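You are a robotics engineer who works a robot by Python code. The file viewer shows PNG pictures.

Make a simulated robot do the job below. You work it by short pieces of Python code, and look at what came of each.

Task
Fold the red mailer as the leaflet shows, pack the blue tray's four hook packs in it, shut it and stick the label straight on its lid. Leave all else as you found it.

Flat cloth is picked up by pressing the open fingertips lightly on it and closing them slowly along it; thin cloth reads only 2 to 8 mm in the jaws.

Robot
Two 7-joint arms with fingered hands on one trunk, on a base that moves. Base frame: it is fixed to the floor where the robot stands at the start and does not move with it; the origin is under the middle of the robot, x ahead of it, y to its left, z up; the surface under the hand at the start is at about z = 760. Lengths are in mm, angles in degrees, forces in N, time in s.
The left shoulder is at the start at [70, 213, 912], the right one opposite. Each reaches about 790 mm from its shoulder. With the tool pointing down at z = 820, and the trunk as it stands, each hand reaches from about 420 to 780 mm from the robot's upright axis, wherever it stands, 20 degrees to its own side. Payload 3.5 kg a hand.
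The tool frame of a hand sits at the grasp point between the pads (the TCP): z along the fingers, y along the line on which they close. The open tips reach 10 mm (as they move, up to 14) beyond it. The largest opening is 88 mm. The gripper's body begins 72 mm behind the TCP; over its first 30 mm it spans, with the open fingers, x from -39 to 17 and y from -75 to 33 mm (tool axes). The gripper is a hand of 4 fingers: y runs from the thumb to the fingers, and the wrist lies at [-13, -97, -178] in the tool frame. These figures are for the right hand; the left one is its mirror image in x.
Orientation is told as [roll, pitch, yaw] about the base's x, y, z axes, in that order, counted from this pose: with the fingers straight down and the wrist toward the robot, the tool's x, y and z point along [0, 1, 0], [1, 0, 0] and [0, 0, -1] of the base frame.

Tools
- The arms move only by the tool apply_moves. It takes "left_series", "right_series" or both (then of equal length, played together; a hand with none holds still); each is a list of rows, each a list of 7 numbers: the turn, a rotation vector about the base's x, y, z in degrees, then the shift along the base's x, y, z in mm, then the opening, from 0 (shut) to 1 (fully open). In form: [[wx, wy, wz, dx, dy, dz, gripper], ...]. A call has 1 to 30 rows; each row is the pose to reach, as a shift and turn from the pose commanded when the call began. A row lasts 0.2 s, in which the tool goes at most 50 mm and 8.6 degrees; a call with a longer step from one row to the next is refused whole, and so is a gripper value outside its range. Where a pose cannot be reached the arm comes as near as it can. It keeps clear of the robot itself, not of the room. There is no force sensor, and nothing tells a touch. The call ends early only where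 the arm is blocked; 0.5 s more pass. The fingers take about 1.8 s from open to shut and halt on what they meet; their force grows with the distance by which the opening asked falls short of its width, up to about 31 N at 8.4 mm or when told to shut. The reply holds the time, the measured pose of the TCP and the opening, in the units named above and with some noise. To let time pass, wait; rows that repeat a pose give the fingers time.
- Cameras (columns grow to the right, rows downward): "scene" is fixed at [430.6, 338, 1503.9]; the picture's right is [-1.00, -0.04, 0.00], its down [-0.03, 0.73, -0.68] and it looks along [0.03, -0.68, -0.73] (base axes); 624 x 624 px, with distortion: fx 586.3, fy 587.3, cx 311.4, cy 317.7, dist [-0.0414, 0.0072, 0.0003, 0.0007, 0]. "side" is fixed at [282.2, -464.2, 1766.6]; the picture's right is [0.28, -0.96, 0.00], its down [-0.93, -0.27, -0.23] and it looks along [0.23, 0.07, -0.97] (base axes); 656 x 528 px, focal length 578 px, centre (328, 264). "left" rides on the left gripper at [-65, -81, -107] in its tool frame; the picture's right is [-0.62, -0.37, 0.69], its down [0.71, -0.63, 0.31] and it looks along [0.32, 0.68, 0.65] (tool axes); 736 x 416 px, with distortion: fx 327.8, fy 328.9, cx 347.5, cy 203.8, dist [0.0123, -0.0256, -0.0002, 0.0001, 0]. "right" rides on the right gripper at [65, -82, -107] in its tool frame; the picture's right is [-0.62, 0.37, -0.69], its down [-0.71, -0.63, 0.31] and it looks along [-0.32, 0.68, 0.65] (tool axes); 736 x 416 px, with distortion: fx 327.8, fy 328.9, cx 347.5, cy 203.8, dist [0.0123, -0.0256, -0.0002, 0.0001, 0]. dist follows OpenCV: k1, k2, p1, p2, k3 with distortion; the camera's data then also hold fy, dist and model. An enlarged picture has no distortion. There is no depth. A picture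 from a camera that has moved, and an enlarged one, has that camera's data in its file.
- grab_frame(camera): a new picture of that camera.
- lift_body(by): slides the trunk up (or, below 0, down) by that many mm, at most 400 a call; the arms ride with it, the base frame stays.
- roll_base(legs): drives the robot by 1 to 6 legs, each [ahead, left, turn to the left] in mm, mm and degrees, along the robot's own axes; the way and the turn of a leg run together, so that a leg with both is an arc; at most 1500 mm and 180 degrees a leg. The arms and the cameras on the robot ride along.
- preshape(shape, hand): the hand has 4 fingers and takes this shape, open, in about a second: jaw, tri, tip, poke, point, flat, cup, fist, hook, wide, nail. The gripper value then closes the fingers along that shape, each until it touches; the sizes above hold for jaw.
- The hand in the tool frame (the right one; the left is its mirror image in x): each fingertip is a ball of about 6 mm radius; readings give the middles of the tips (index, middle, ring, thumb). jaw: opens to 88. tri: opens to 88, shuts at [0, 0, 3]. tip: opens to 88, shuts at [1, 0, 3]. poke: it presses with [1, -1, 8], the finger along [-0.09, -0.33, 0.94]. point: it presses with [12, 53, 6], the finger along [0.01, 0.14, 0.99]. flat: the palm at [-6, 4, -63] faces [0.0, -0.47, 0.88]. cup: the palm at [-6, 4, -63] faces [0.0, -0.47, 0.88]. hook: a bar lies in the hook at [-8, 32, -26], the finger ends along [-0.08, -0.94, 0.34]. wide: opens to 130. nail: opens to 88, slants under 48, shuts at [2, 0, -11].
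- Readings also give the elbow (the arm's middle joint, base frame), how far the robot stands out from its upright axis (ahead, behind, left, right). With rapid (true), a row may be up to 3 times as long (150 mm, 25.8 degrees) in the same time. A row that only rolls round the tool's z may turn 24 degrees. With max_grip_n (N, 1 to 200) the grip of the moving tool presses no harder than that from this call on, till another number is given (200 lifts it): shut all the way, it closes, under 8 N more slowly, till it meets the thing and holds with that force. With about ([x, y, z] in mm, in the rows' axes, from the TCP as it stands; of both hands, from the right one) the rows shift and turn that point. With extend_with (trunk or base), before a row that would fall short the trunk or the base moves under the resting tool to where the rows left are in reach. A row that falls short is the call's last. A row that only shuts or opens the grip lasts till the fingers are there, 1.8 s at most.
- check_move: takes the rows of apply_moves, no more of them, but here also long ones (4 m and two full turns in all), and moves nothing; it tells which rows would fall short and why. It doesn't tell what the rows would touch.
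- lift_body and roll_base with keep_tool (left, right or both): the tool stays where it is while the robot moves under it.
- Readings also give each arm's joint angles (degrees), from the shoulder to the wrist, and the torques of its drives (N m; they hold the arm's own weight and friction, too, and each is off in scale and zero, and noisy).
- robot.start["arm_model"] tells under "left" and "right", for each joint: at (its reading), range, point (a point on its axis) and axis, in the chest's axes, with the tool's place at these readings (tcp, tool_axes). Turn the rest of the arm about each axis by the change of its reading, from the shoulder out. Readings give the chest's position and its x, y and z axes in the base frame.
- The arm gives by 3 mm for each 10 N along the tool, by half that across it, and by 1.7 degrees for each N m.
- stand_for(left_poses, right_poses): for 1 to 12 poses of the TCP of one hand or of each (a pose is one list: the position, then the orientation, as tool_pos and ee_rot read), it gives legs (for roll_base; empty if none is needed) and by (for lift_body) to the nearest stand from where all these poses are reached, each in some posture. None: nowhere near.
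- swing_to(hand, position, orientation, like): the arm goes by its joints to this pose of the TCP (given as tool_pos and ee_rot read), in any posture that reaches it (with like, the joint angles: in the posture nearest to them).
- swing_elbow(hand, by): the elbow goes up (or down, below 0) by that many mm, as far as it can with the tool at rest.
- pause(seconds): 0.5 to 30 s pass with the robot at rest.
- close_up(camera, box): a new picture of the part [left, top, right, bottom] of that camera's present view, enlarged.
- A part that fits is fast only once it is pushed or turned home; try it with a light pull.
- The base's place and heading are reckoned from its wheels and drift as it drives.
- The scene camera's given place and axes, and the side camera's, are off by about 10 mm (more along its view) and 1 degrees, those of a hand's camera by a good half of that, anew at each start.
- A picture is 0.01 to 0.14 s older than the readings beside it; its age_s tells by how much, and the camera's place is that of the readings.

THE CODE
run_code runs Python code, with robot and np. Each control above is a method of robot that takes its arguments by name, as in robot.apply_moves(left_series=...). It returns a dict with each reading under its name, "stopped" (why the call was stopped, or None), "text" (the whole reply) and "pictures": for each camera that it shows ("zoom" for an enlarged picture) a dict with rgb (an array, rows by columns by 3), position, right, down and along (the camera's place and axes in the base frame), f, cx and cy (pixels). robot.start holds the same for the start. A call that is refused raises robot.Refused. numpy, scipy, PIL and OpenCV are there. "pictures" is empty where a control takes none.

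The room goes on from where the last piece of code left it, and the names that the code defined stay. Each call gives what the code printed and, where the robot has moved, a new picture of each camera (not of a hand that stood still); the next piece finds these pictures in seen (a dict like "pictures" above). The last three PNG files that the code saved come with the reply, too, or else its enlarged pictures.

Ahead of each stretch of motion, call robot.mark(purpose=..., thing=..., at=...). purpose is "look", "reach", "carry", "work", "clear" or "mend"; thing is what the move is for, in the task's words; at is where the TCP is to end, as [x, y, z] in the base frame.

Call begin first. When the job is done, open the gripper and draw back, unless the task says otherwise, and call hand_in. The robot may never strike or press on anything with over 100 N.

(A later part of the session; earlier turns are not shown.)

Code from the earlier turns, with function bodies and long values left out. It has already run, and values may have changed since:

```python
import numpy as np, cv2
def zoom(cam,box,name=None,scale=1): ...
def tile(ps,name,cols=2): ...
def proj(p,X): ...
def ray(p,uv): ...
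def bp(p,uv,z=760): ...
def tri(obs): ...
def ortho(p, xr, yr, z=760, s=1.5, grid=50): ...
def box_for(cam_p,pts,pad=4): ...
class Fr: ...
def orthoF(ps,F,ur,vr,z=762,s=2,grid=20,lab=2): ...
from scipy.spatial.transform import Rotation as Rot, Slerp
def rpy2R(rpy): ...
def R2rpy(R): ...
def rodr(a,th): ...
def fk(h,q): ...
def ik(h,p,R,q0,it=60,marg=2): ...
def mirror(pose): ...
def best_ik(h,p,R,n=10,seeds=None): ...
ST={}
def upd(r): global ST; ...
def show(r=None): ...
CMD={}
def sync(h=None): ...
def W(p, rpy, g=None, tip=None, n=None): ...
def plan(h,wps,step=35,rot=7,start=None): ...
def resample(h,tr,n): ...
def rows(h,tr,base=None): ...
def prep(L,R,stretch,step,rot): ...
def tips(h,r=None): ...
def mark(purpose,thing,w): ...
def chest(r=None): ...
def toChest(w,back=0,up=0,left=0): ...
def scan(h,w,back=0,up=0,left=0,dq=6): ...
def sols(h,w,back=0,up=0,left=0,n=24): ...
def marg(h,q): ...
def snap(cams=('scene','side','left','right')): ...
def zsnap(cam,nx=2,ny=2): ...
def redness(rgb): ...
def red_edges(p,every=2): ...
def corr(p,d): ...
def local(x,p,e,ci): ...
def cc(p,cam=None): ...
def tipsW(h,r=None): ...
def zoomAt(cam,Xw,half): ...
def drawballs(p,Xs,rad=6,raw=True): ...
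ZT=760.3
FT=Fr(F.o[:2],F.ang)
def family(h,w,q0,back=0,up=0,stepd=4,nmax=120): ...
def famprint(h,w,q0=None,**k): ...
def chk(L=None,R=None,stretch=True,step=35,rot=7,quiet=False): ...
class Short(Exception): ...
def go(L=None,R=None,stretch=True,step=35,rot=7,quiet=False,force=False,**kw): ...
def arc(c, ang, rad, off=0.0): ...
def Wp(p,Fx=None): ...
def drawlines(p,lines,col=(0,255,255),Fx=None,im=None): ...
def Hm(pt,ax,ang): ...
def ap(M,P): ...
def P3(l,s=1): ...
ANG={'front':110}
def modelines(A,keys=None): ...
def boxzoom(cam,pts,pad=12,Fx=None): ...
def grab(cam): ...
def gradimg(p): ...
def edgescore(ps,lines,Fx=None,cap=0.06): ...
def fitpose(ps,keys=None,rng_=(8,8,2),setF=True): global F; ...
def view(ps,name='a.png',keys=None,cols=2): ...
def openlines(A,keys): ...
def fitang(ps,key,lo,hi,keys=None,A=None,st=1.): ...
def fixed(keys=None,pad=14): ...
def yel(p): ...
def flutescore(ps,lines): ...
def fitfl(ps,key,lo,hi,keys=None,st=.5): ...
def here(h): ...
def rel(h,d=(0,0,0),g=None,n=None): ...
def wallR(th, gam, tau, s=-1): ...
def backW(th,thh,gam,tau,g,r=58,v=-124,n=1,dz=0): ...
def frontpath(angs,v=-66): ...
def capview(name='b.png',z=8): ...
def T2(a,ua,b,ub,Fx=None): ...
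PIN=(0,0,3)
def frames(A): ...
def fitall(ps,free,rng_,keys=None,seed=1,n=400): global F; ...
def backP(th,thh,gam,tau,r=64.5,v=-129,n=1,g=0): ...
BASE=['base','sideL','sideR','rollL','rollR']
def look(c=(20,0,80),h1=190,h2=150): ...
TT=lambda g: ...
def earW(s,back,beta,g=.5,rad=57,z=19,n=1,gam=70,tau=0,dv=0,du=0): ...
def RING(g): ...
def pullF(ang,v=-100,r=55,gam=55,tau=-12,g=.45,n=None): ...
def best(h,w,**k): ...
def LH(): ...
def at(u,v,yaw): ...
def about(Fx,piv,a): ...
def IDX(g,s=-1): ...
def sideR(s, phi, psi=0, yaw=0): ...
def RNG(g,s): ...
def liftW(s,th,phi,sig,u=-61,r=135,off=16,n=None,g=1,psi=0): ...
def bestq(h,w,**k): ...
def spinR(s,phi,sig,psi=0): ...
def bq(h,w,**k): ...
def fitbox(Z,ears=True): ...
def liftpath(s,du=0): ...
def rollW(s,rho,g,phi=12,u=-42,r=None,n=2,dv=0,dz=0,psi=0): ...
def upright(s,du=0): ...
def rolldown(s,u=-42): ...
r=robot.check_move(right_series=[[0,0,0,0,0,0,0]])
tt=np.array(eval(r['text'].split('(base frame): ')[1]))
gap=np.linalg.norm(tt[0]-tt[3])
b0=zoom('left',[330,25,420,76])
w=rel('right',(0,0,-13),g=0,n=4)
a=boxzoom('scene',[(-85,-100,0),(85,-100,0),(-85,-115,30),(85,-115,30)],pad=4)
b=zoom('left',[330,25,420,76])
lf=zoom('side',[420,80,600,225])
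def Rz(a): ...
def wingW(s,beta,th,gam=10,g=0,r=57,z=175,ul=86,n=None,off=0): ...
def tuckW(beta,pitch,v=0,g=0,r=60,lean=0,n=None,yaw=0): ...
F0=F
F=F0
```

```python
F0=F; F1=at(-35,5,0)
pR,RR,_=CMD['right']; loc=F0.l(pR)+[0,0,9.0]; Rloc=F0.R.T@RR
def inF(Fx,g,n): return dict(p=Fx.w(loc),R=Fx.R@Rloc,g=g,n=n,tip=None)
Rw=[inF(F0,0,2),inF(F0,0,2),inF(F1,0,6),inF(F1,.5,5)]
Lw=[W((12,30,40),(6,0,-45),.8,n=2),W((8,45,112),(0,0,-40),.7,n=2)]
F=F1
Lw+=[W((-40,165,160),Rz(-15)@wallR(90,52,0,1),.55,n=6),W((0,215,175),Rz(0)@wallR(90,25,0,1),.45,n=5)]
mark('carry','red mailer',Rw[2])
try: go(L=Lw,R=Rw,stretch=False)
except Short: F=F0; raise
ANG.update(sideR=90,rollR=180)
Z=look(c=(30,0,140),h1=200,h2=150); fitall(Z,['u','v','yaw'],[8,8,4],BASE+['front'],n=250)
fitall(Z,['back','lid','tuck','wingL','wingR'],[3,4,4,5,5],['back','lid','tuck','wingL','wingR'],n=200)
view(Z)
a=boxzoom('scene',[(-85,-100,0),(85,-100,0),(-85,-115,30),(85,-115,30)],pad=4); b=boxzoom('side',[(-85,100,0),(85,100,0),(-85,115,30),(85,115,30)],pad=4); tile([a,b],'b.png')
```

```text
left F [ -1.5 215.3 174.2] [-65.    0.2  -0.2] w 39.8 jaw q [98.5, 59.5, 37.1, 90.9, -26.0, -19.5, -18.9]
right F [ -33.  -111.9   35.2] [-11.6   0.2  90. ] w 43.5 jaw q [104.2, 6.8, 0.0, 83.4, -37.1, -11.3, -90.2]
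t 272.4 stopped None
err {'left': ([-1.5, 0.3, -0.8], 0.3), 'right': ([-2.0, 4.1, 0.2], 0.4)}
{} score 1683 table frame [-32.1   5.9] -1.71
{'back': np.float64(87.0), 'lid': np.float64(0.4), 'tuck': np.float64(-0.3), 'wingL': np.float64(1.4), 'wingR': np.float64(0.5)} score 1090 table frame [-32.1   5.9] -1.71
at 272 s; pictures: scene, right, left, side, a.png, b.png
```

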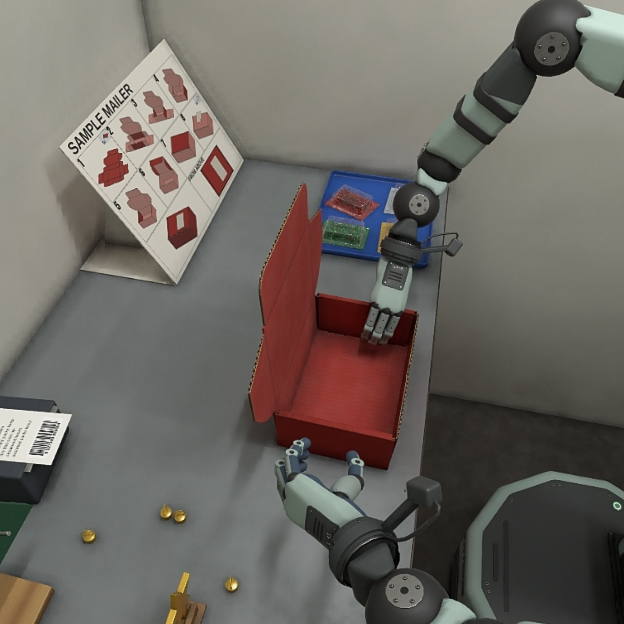

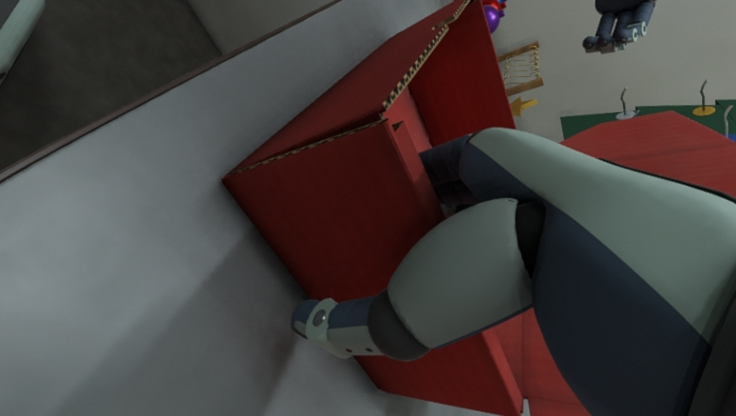

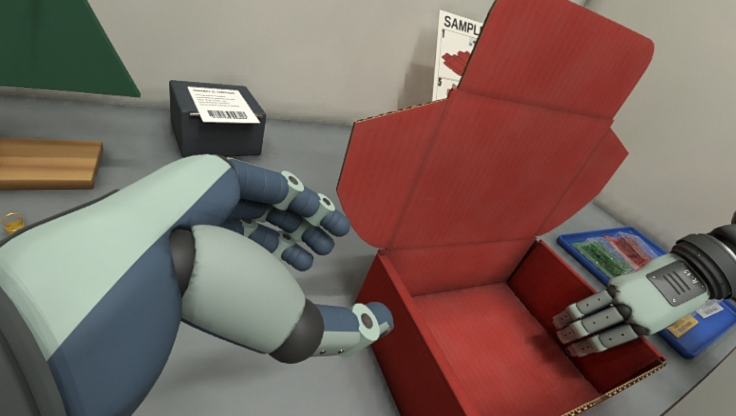

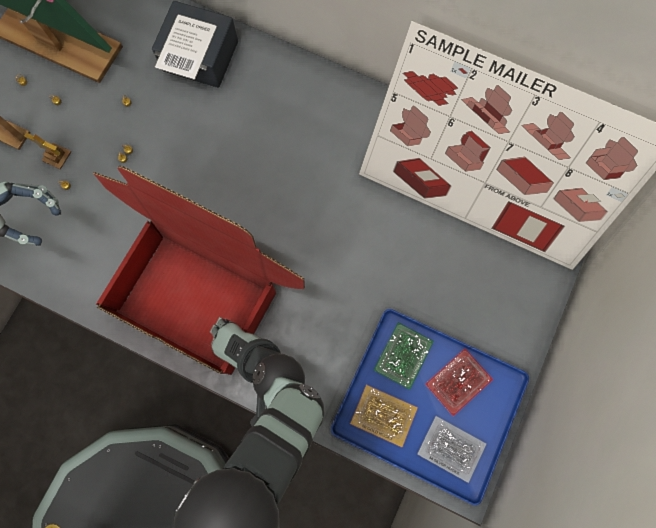

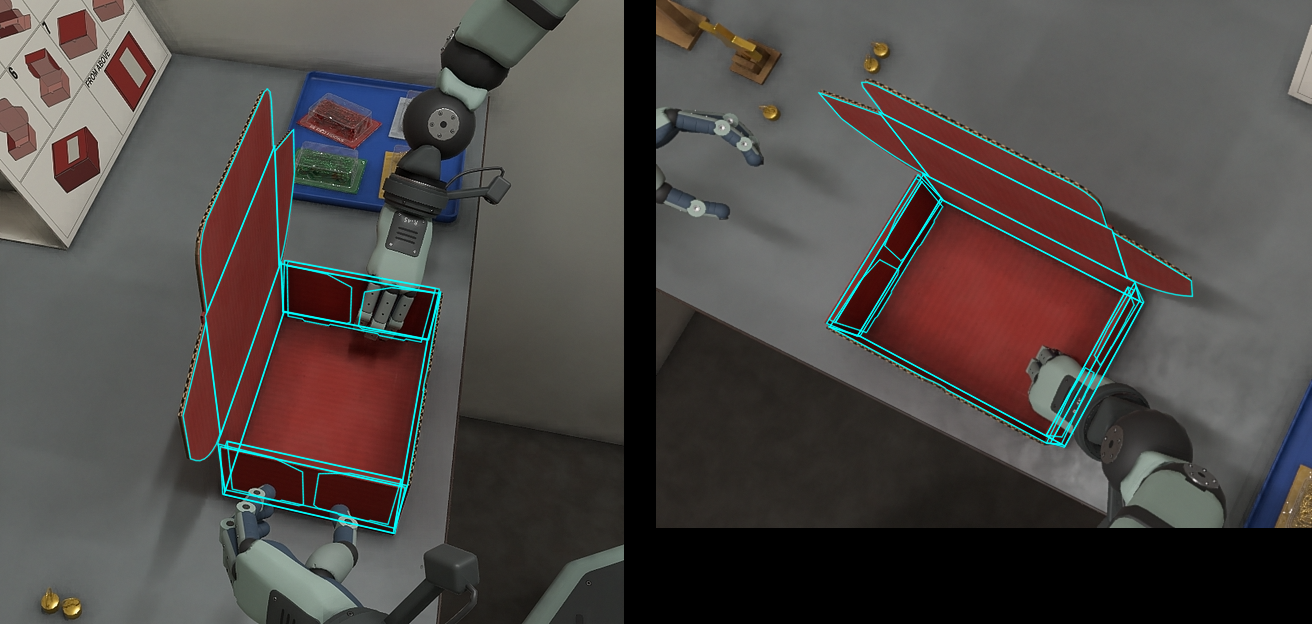

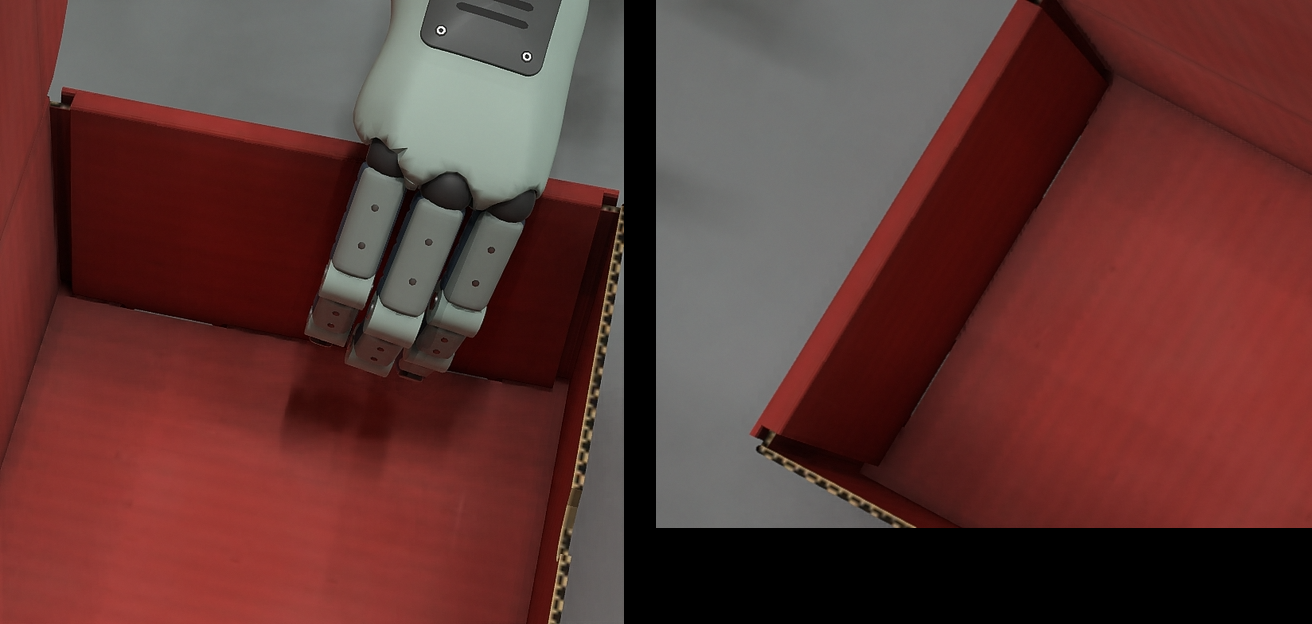

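```python
LABL=zoom('left',[150,70,290,160]); LABL['cam']='left'
LABS=zoom('side',[140,0,250,90]); LABS['cam']='side'
LABC=zoom('scene',[0,390,110,510]); LABC['cam']='scene'
tile([LABL,LABS,LABC],'a.png')
wl=zoom('left',[330,80,530,290]); wl['cam']='left'
ws_=boxzoom('side',[(80,90,70),(80,180,140),(90,180,235),(90,90,235)],pad=4)
tile([wl,ws_,drawlines(wl,modelines(ANG,['lid','wingL','rimL','tuck'])),drawlines(ws_,modelines(ANG,['lid','wingL','rimL','tuck']))],'b.png')
```

```text
at 272 s; pictures: a.png, b.png
```

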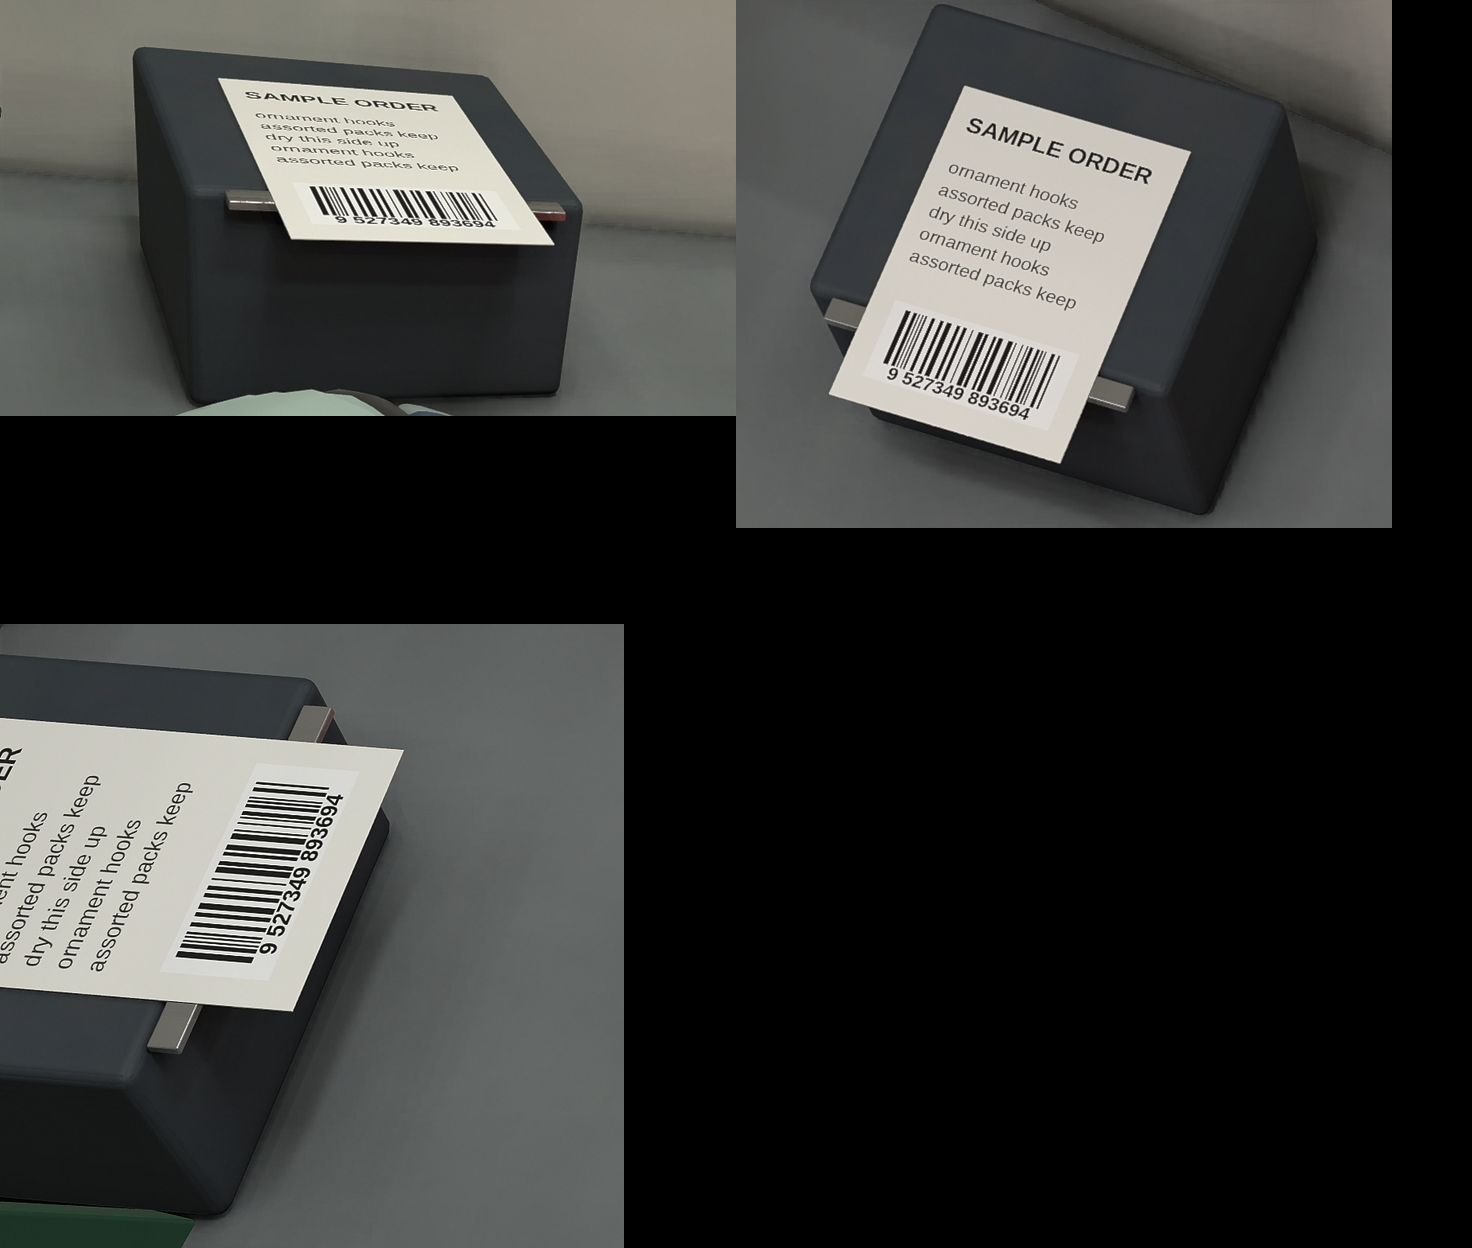

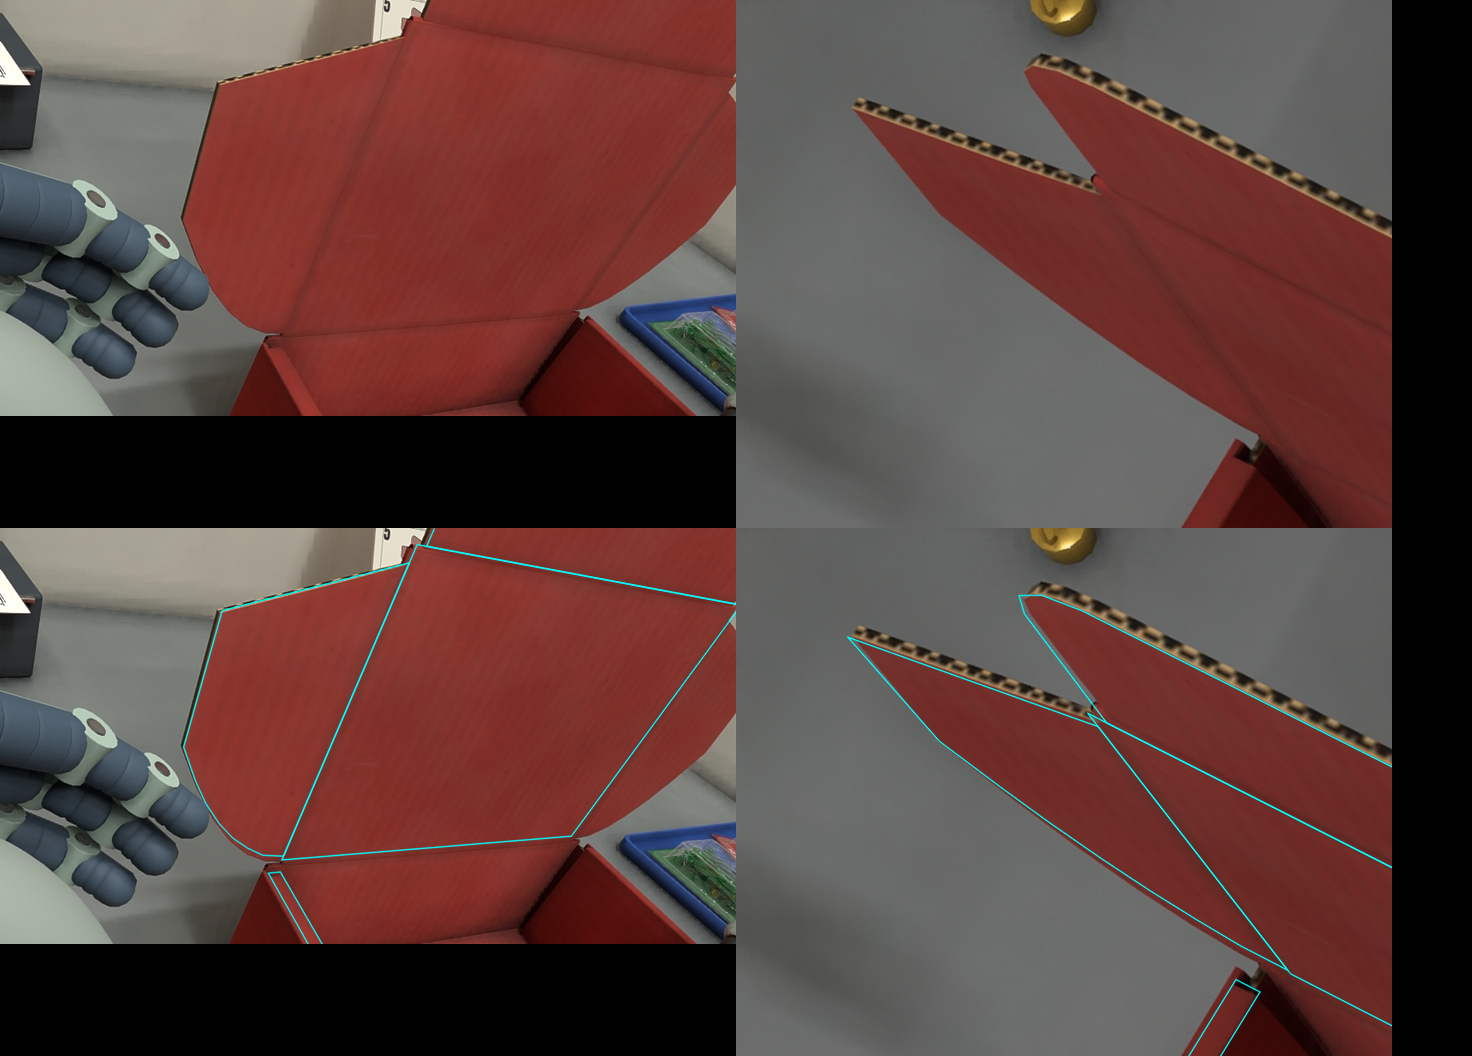

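```python
LC={}
for k,a,b,c in (('FL',(218,78),(229,86),None),('FR',(452,96),(454,152),None),('NR',(553,245),(324,463),(403,126)),('NL',(291,239),(93,394),(293,387))):
    obs=[(cc(LABL),a),(cc(LABS),b)]+([(cc(LABC),c)] if c else []); X,e=tri(obs); LC[k]=X; print(k,(FT.l(X)-[0,0,ZT]).round(1),np.round(e,1))
def wingW(s,beta,th,gam=13,g=0,r=54,z=180,ul=89,n=None,back=0,du=0):
    b=np.radians(beta); R=Rz(s*th)@wallR(90,gam,0,s)
    return W(np.array((ul+du-r*np.sin(b),s*(107.5+r*np.cos(b)),z))-back*R[:,2],R,g,tip=PIN,n=n)
Rw=[W((-30,-118,108),sideR(-1,10,5),.5,n=3),W((-5,-185,160),Rz(35)@wallR(90,45,0,-1),.5,n=8),W((55,-225,185),Rz(2)@wallR(90,20,0,-1),.45,n=6),wingW(-1,0,10,g=.45,back=40,n=2),wingW(-1,0,10,g=.4,n=3)]
Lw=[rel('left',n=11),W((55,225,185),Rz(5)@wallR(90,16,0,1),.45,n=6),wingW(1,0,10,g=.45,back=40,n=2),wingW(1,0,10,g=.4,n=3)]
T,n=prep(Lw,Rw,False,35,7)
for h in T:
    print(h,max(np.degrees(Rot.from_matrix(b[1]@a[1].T).magnitude()) for a,b in zip(T[h][:-1],T[h][1:])),max(np.linalg.norm(b[0]-a[0]) for a,b in zip(T[h][:-1],T[h][1:])))
def wingfold(s): return [wingW(s,b,t,n=2) for b,t in ((12,20),(26,32),(42,44),(58,54),(74,60),(88,62),(98,62))]
chk(L=Lw,R=Rw,stretch=False); chk(L=Lw+wingfold(1),R=Rw+wingfold(-1),stretch=False)
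for p,R,g in T['right'][8:]:
    tp=F.l(np.array([IDX(g,-1),RNG(g,-1),TT(g)])@R.T+p)-[0,0,ZT]; print(tp.round(0).tolist())
```

```text
FL [422.5 271.9  72.2] [1.5 1.5]
FR [432.2 196.7  72.1] [1.7 1.7]
NR [319.5 181.7  72.3] [1.3 1.1 0.6]
NL [309.2 257.   72.5] [1.3 1.3 0.3]
left 2.915231013033654 17.54230317056918
right 8.291702760079028 24.33376126315605
23 rows: every row is in reach
37 rows: every row is in reach
[[-1.0, -137.0, 146.0], [21.0, -152.0, 136.0], [-31.0, -184.0, 137.0]]
[[4.0, -146.0, 151.0], [23.0, -162.0, 139.0], [-31.0, -190.0, 144.0]]
[[10.0, -155.0, 157.0], [26.0, -172.0, 141.0], [-30.0, -195.0, 151.0]]
[[15.0, -164.0, 161.0], [27.0, -182.0, 144.0], [-29.0, -200.0, 159.0]]
[[26.0, -173.0, 166.0], [37.0, -191.0, 147.0], [-20.0, -204.0, 162.0]]
[[38.0, -182.0, 171.0], [46.0, -200.0, 151.0], [-11.0, -208.0, 166.0]]
[[49.0, -192.0, 176.0], [55.0, -208.0, 154.0], [-1.0, -212.0, 171.0]]
[[60.0, -201.0, 180.0], [64.0, -216.0, 157.0], [8.0, -216.0, 175.0]]
[[70.0, -210.0, 185.0], [73.0, -224.0, 160.0], [18.0, -220.0, 180.0]]
[[81.0, -220.0, 189.0], [81.0, -232.0, 163.0], [29.0, -224.0, 184.0]]
[[94.0, -211.0, 191.0], [94.0, -222.0, 165.0], [42.0, -210.0, 187.0]]
[[108.0, -203.0, 194.0], [106.0, -212.0, 167.0], [56.0, -196.0, 189.0]]
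[[109.0, -190.0, 191.0], [108.0, -199.0, 164.0], [59.0, -184.0, 186.0]]
[[111.0, -177.0, 188.0], [109.0, -186.0, 161.0], [62.0, -171.0, 183.0]]
[[112.0, -164.0, 185.0], [111.0, -174.0, 158.0], [65.0, -158.0, 180.0]]
at 272 s; pictures: scene, side
```

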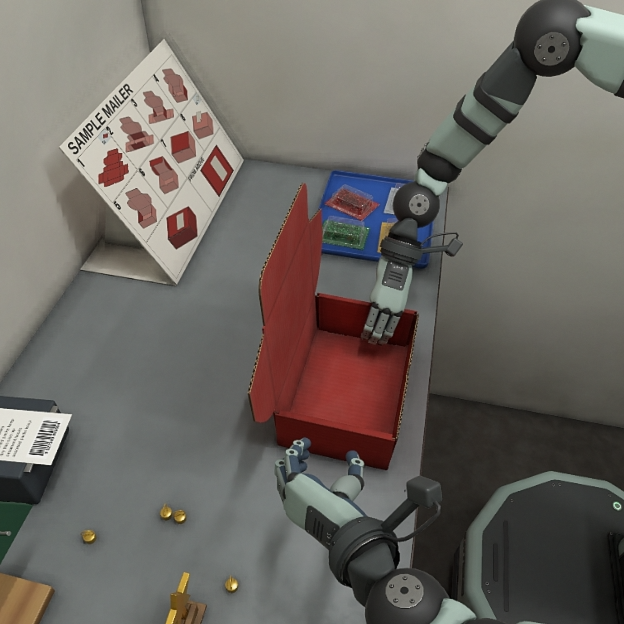

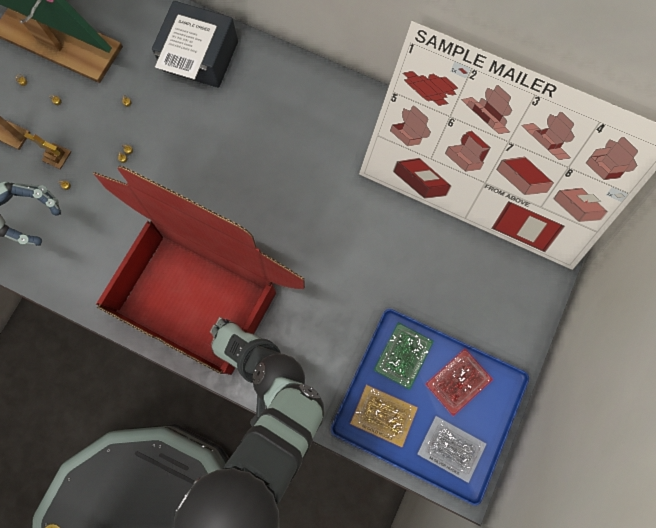

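```python
mark('reach','red mailer lid wings',Rw[-1]); go(L=Lw,R=Rw,stretch=False)
print(tips('left').round(1),tips('right').round(1))
a=boxzoom('side',[(50,130,150),(130,130,150),(130,210,210),(50,210,210)],pad=4); b=boxzoom('side',[(50,-130,150),(130,-130,150),(130,-210,210),(50,-210,210)],pad=4)
tile([drawlines(a,modelines(ANG,['wingL']),im=drawballs(a,tipsW('left'))),drawlines(b,modelines(ANG,['wingR']),im=drawballs(b,tipsW('right')))],'a.png')
```

```text
left F [ 86.2 165.8 179.3] [-77.    0.1  10. ] w 34.8 jaw q [81.7, 43.7, 51.9, 69.9, -34.8, -13.4, -2.3]
right F [  89.1 -161.8  177.8] [77.2  0.  -9.8] w 36.3 jaw q [84.5, 43.9, 45.6, 73.9, -38.7, -7.0, -0.9]
t 278.3 stopped None
err {'left': ([-2.3, 1.4, -1.4], 0.1), 'right': ([0.6, 2.6, -2.9], 0.3)}
[[110.2 165.9 183.5]
 [109.4 168.9 170. ]
 [108.6 175.7 156.7]
 [ 62.7 158.1 177.9]] [[ 114.3 -162.3  182.2]
 [ 113.2 -165.3  167.1]
 [ 111.2 -170.9  154.9]
 [  65.  -155.8  177.5]]
at 278 s; pictures: scene, right, left, side, a.png
```

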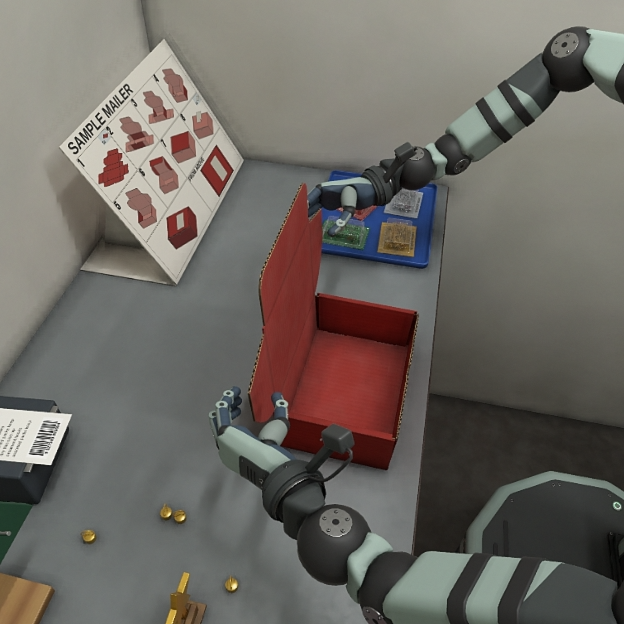

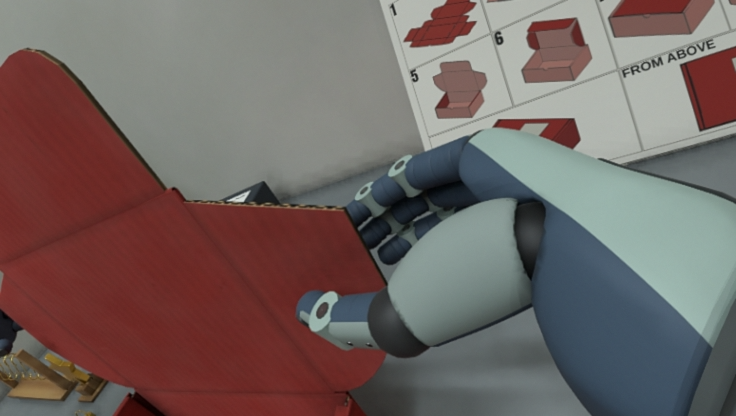

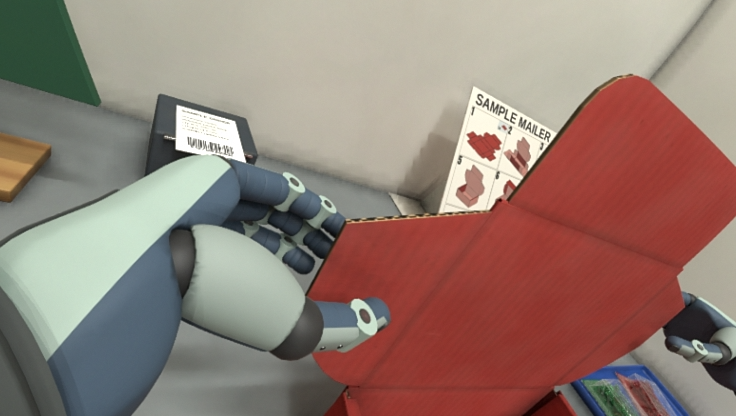

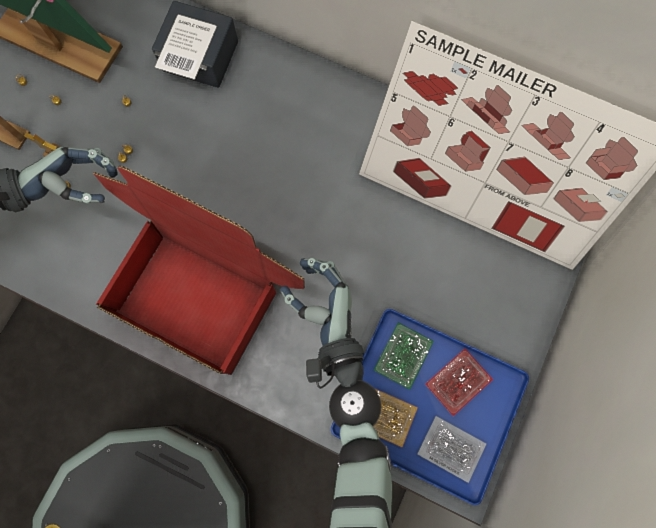

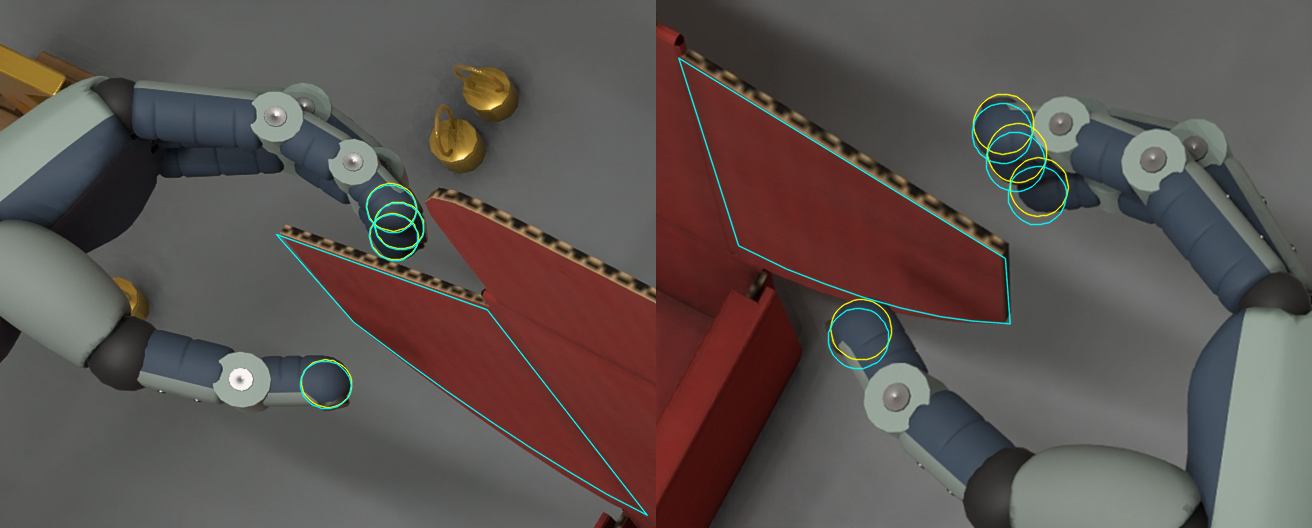

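```python
OFF={1:np.array([2,-2,1.]),-1:np.array([-1,-2,2.])}
def wW(s,*a,**k):
    w=wingW(s,*a,**k); w['p']=w['p']+F.R@OFF[s]; return w
A={s:[wW(s,2,12,g=0,n=4),wW(s,3,14,g=0,n=1)] for s in (1,-1)}
mark('work','red mailer lid wings',wW(-1,98,62)); go(L=A[1],R=A[-1],max_grip_n=20,quiet=True)
print(ST['left_width'],ST['right_width'])
A={s:[wW(s,b,t,n=2) for b,t in ((14,24),(28,36),(44,46))] for s in (1,-1)}
go(L=A[1],R=A[-1])
Z=look(c=(30,0,140),h1=200,h2=150); ANG.update(wingL=44,wingR=44); fitall(Z,['u','v','yaw'],[10,8,4],BASE+['front'],n=200)
fitall(Z,['lid','tuck','wingL','wingR'],[8,4,15,15],['back','lid','tuck','wingL','wingR'],n=250); view(Z,keys=['base','front','lid','tuck','wingL','wingR'])
```

```text
1.2 6.6
left F [ 50.2 151.3 182.5] [-76.8  -0.1  46.3] w 0.1 jaw q [77.6, 46.0, 55.3, 103.8, -45.6, 47.1, -23.6]
right F [  48.8 -150.3  182.3] [ 77.1  -0.1 -46.4] w 0.0 jaw q [80.0, 43.4, 49.2, 105.3, -52.9, 52.7, -25.1]
t 281.6 stopped None
err {'left': ([-1.2, 5.0, 0.8], 0.4), 'right': ([0.4, 0.1, -0.4], 0.4)}
{} score 1419 table frame [-54.5  12. ] -2.71
{'lid': np.float64(16.9), 'tuck': np.float64(8.4), 'wingL': np.float64(15.5), 'wingR': np.float64(70.6)} score 665 table frame [-54.5  12. ] -2.71
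at 282 s; pictures: scene, right, left, side, a.png
```

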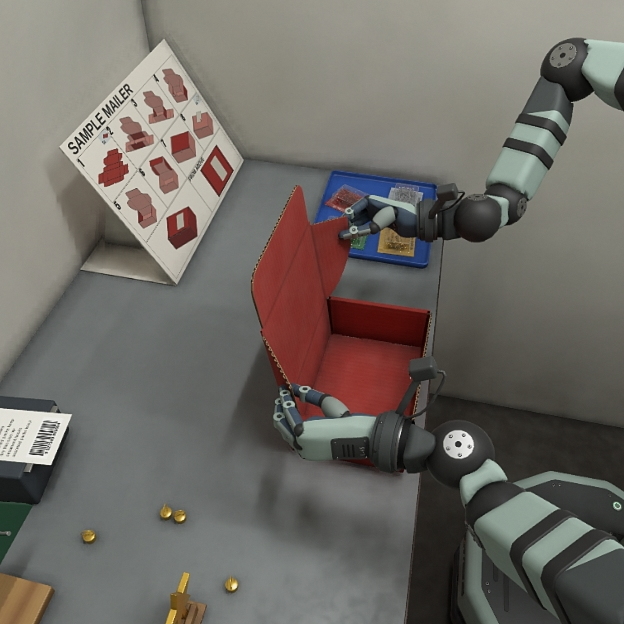

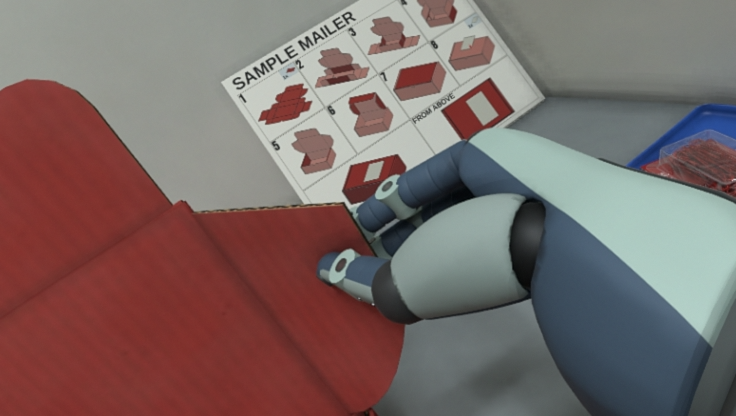

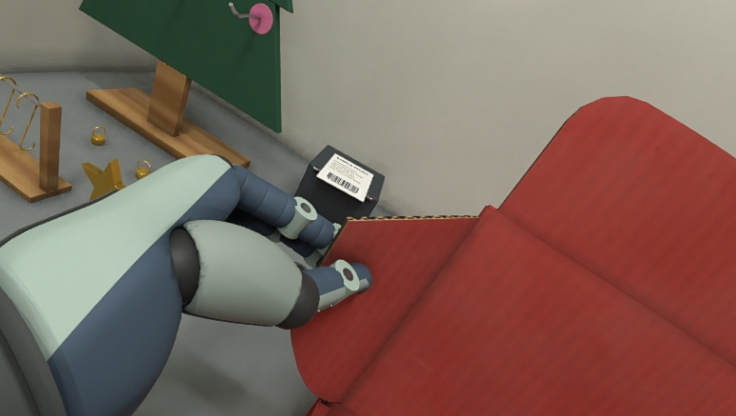

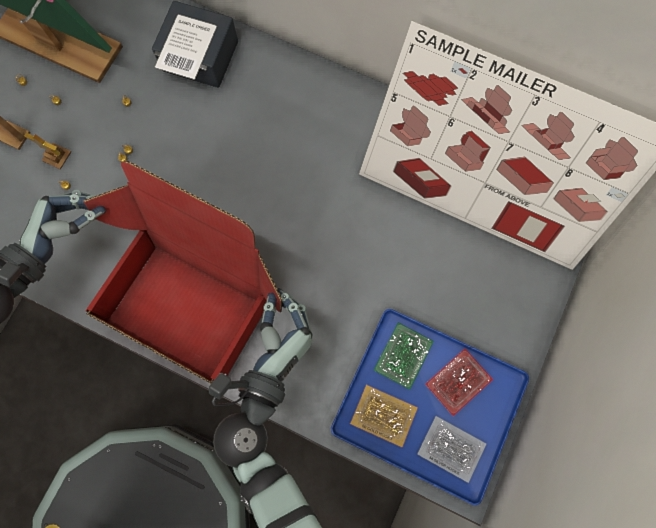

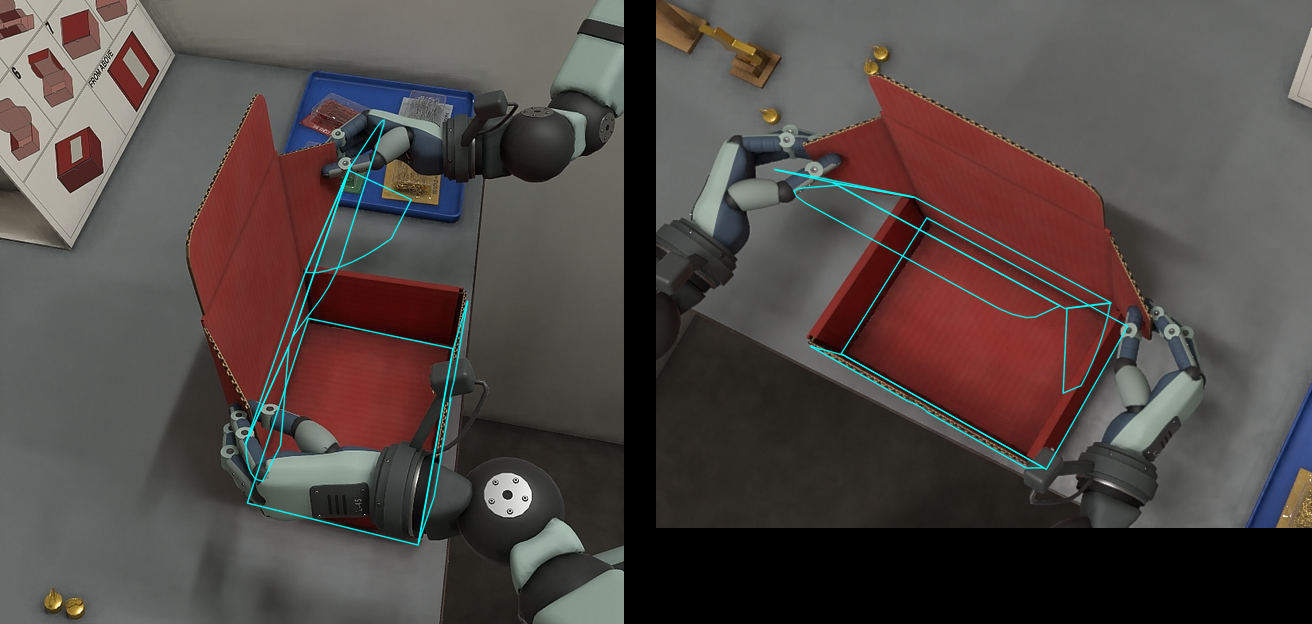

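```python
ANG.update(lid=-12,tuck=0,wingL=46,wingR=46)
fitall(Z,['u','v','yaw','pitch','dz'],[4,4,2,3,3],BASE+['front'],n=200)
fitall(Z,['lid','wingL','wingR'],[6,8,8],['lid','tuck','wingL','wingR'],n=250); view(Z,keys=['base','front','lid','tuck','wingL','wingR','rimL','rimR'])
print(tips('left').round(1),tips('right').round(1))
```

```text
{'pitch': np.float64(-3.5), 'dz': np.float64(-1.0)} score 1549 table frame [-54.7  12.3] -2.6
{'lid': np.float64(-13.8), 'wingL': np.float64(54.4), 'wingR': np.float64(39.5)} score 403 table frame [-54.7  12.3] -2.6
[[ 77.  146.4 186.8]
 [ 73.4 148.9 175.3]
 [ 68.1 153.  159.5]
 [ 69.2 141.6 182.9]] [[  80.2 -155.3  186.8]
 [  75.8 -156.2  170.9]
 [  72.1 -160.8  160.3]
 [  71.1 -150.5  183.3]]
at 282 s; pictures: a.png
```

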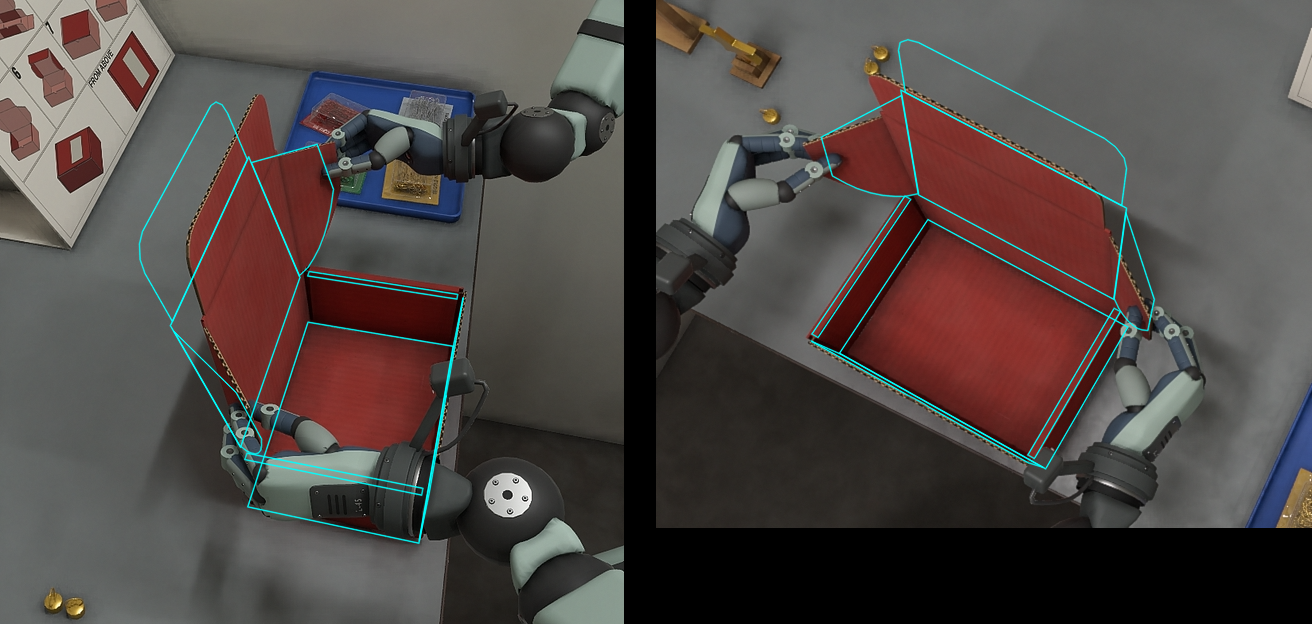

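```python
for nm,a,b in (('tuck crease L',(203,320),(228,118)),('tuck crease R',(279,154),(451,230)),('front top R',(465,292),(377,466)),('wing tip R',(335,143),(494,335))):
    print(nm,T2(Z[0],a,Z[1],b))
ANG.update(lid=-5,tuck=0,wingL=46,wingR=46,pitch=-2,dz=3)
fitall(Z,['u','v','yaw','pitch','dz','lid','wingL','wingR'],[3,3,1,2,3,3,4,4],['base','front','lid','tuck','wingL','wingR','rimL','rimR'],n=400); view(Z,keys=['base','front','lid','tuck','wingL','wingR','rimL','rimR'])
```

```text
tuck crease L (array([114.8, 102.3, 226.4]), array([1.8, 1.8]))
tuck crease R (array([ 114.4, -106. ,  228.9]), array([2.2, 2.2]))
front top R (array([ -78.2, -121.6,   84.8]), array([0.4, 0.4]))
wing tip R (array([  67.6, -172. ,  200.6]), array([5.3, 5.3]))
{'pitch': np.float64(-2.1), 'dz': np.float64(-1.0), 'lid': np.float64(-4.5), 'wingL': np.float64(42.3), 'wingR': np.float64(66.7)} score 1883 table frame [-52.5  11.9] -2.67
at 282 s; pictures: a.png
```

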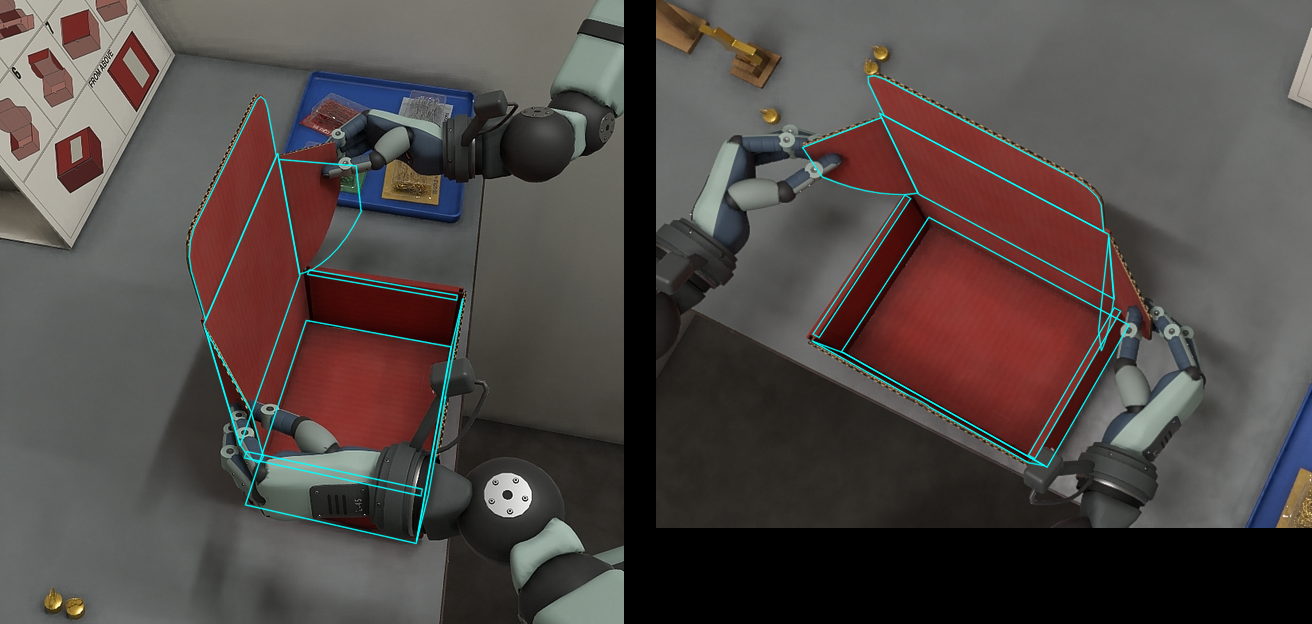

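```python
Fnow=F; F=at(-32.1,5.9,-1.71)
A={s:[wW(s,b,t,n=2,z=179) for b,t in ((60,55),(76,61),(90,64),(100,65))] for s in (1,-1)}
F=Fnow
mark('work','red mailer lid wings',A[-1][-1]); go(L=A[1],R=A[-1])
Z=look(c=(30,0,140),h1=200,h2=150); ANG.update(wingL=95,wingR=95)
K=['base','front','lid','tuck','wingL','wingR','rimL','rimR']
fitall(Z,['u','v','yaw','pitch','lid','wingL','wingR'],[5,3,1,2,3,4,4],K,n=300); view(Z,keys=K)
print(tips('left').round(1),tips('right').round(1))
```

```text
left F [ 51.8 100.4 182.4] [-76.6   0.   67.1] w 0.1 jaw q [42.8, 22.1, 94.4, 97.4, -86.0, 55.1, -87.4]
right F [  54.9 -112.5  181.5] [ 76.7  -0.3 -65.8] w 0.0 jaw q [90.5, 17.9, 36.1, 104.7, -44.8, 97.0, 1.0]
t 284.7 stopped None
err {'left': ([-2.4, 7.5, 1.7], 1.2), 'right': ([0.4, -6.6, -0.2], 1.8)}
{'pitch': np.float64(-1.9), 'lid': np.float64(-0.7), 'wingL': np.float64(94.8), 'wingR': np.float64(84.4)} score 1542 table frame [-40.2   3.8] -2.83
[[ 44.8 110.4 187.1]
 [ 41.8 112.7 173.8]
 [ 34.3 112.2 160.1]
 [ 38.6 100.1 182.2]] [[  49.6 -106.8  187.8]
 [  45.7 -108.6  170.1]
 [  37.9 -108.5  158.3]
 [  42.   -97.6  184.3]]
at 285 s; pictures: scene, right, left, side, a.png
```

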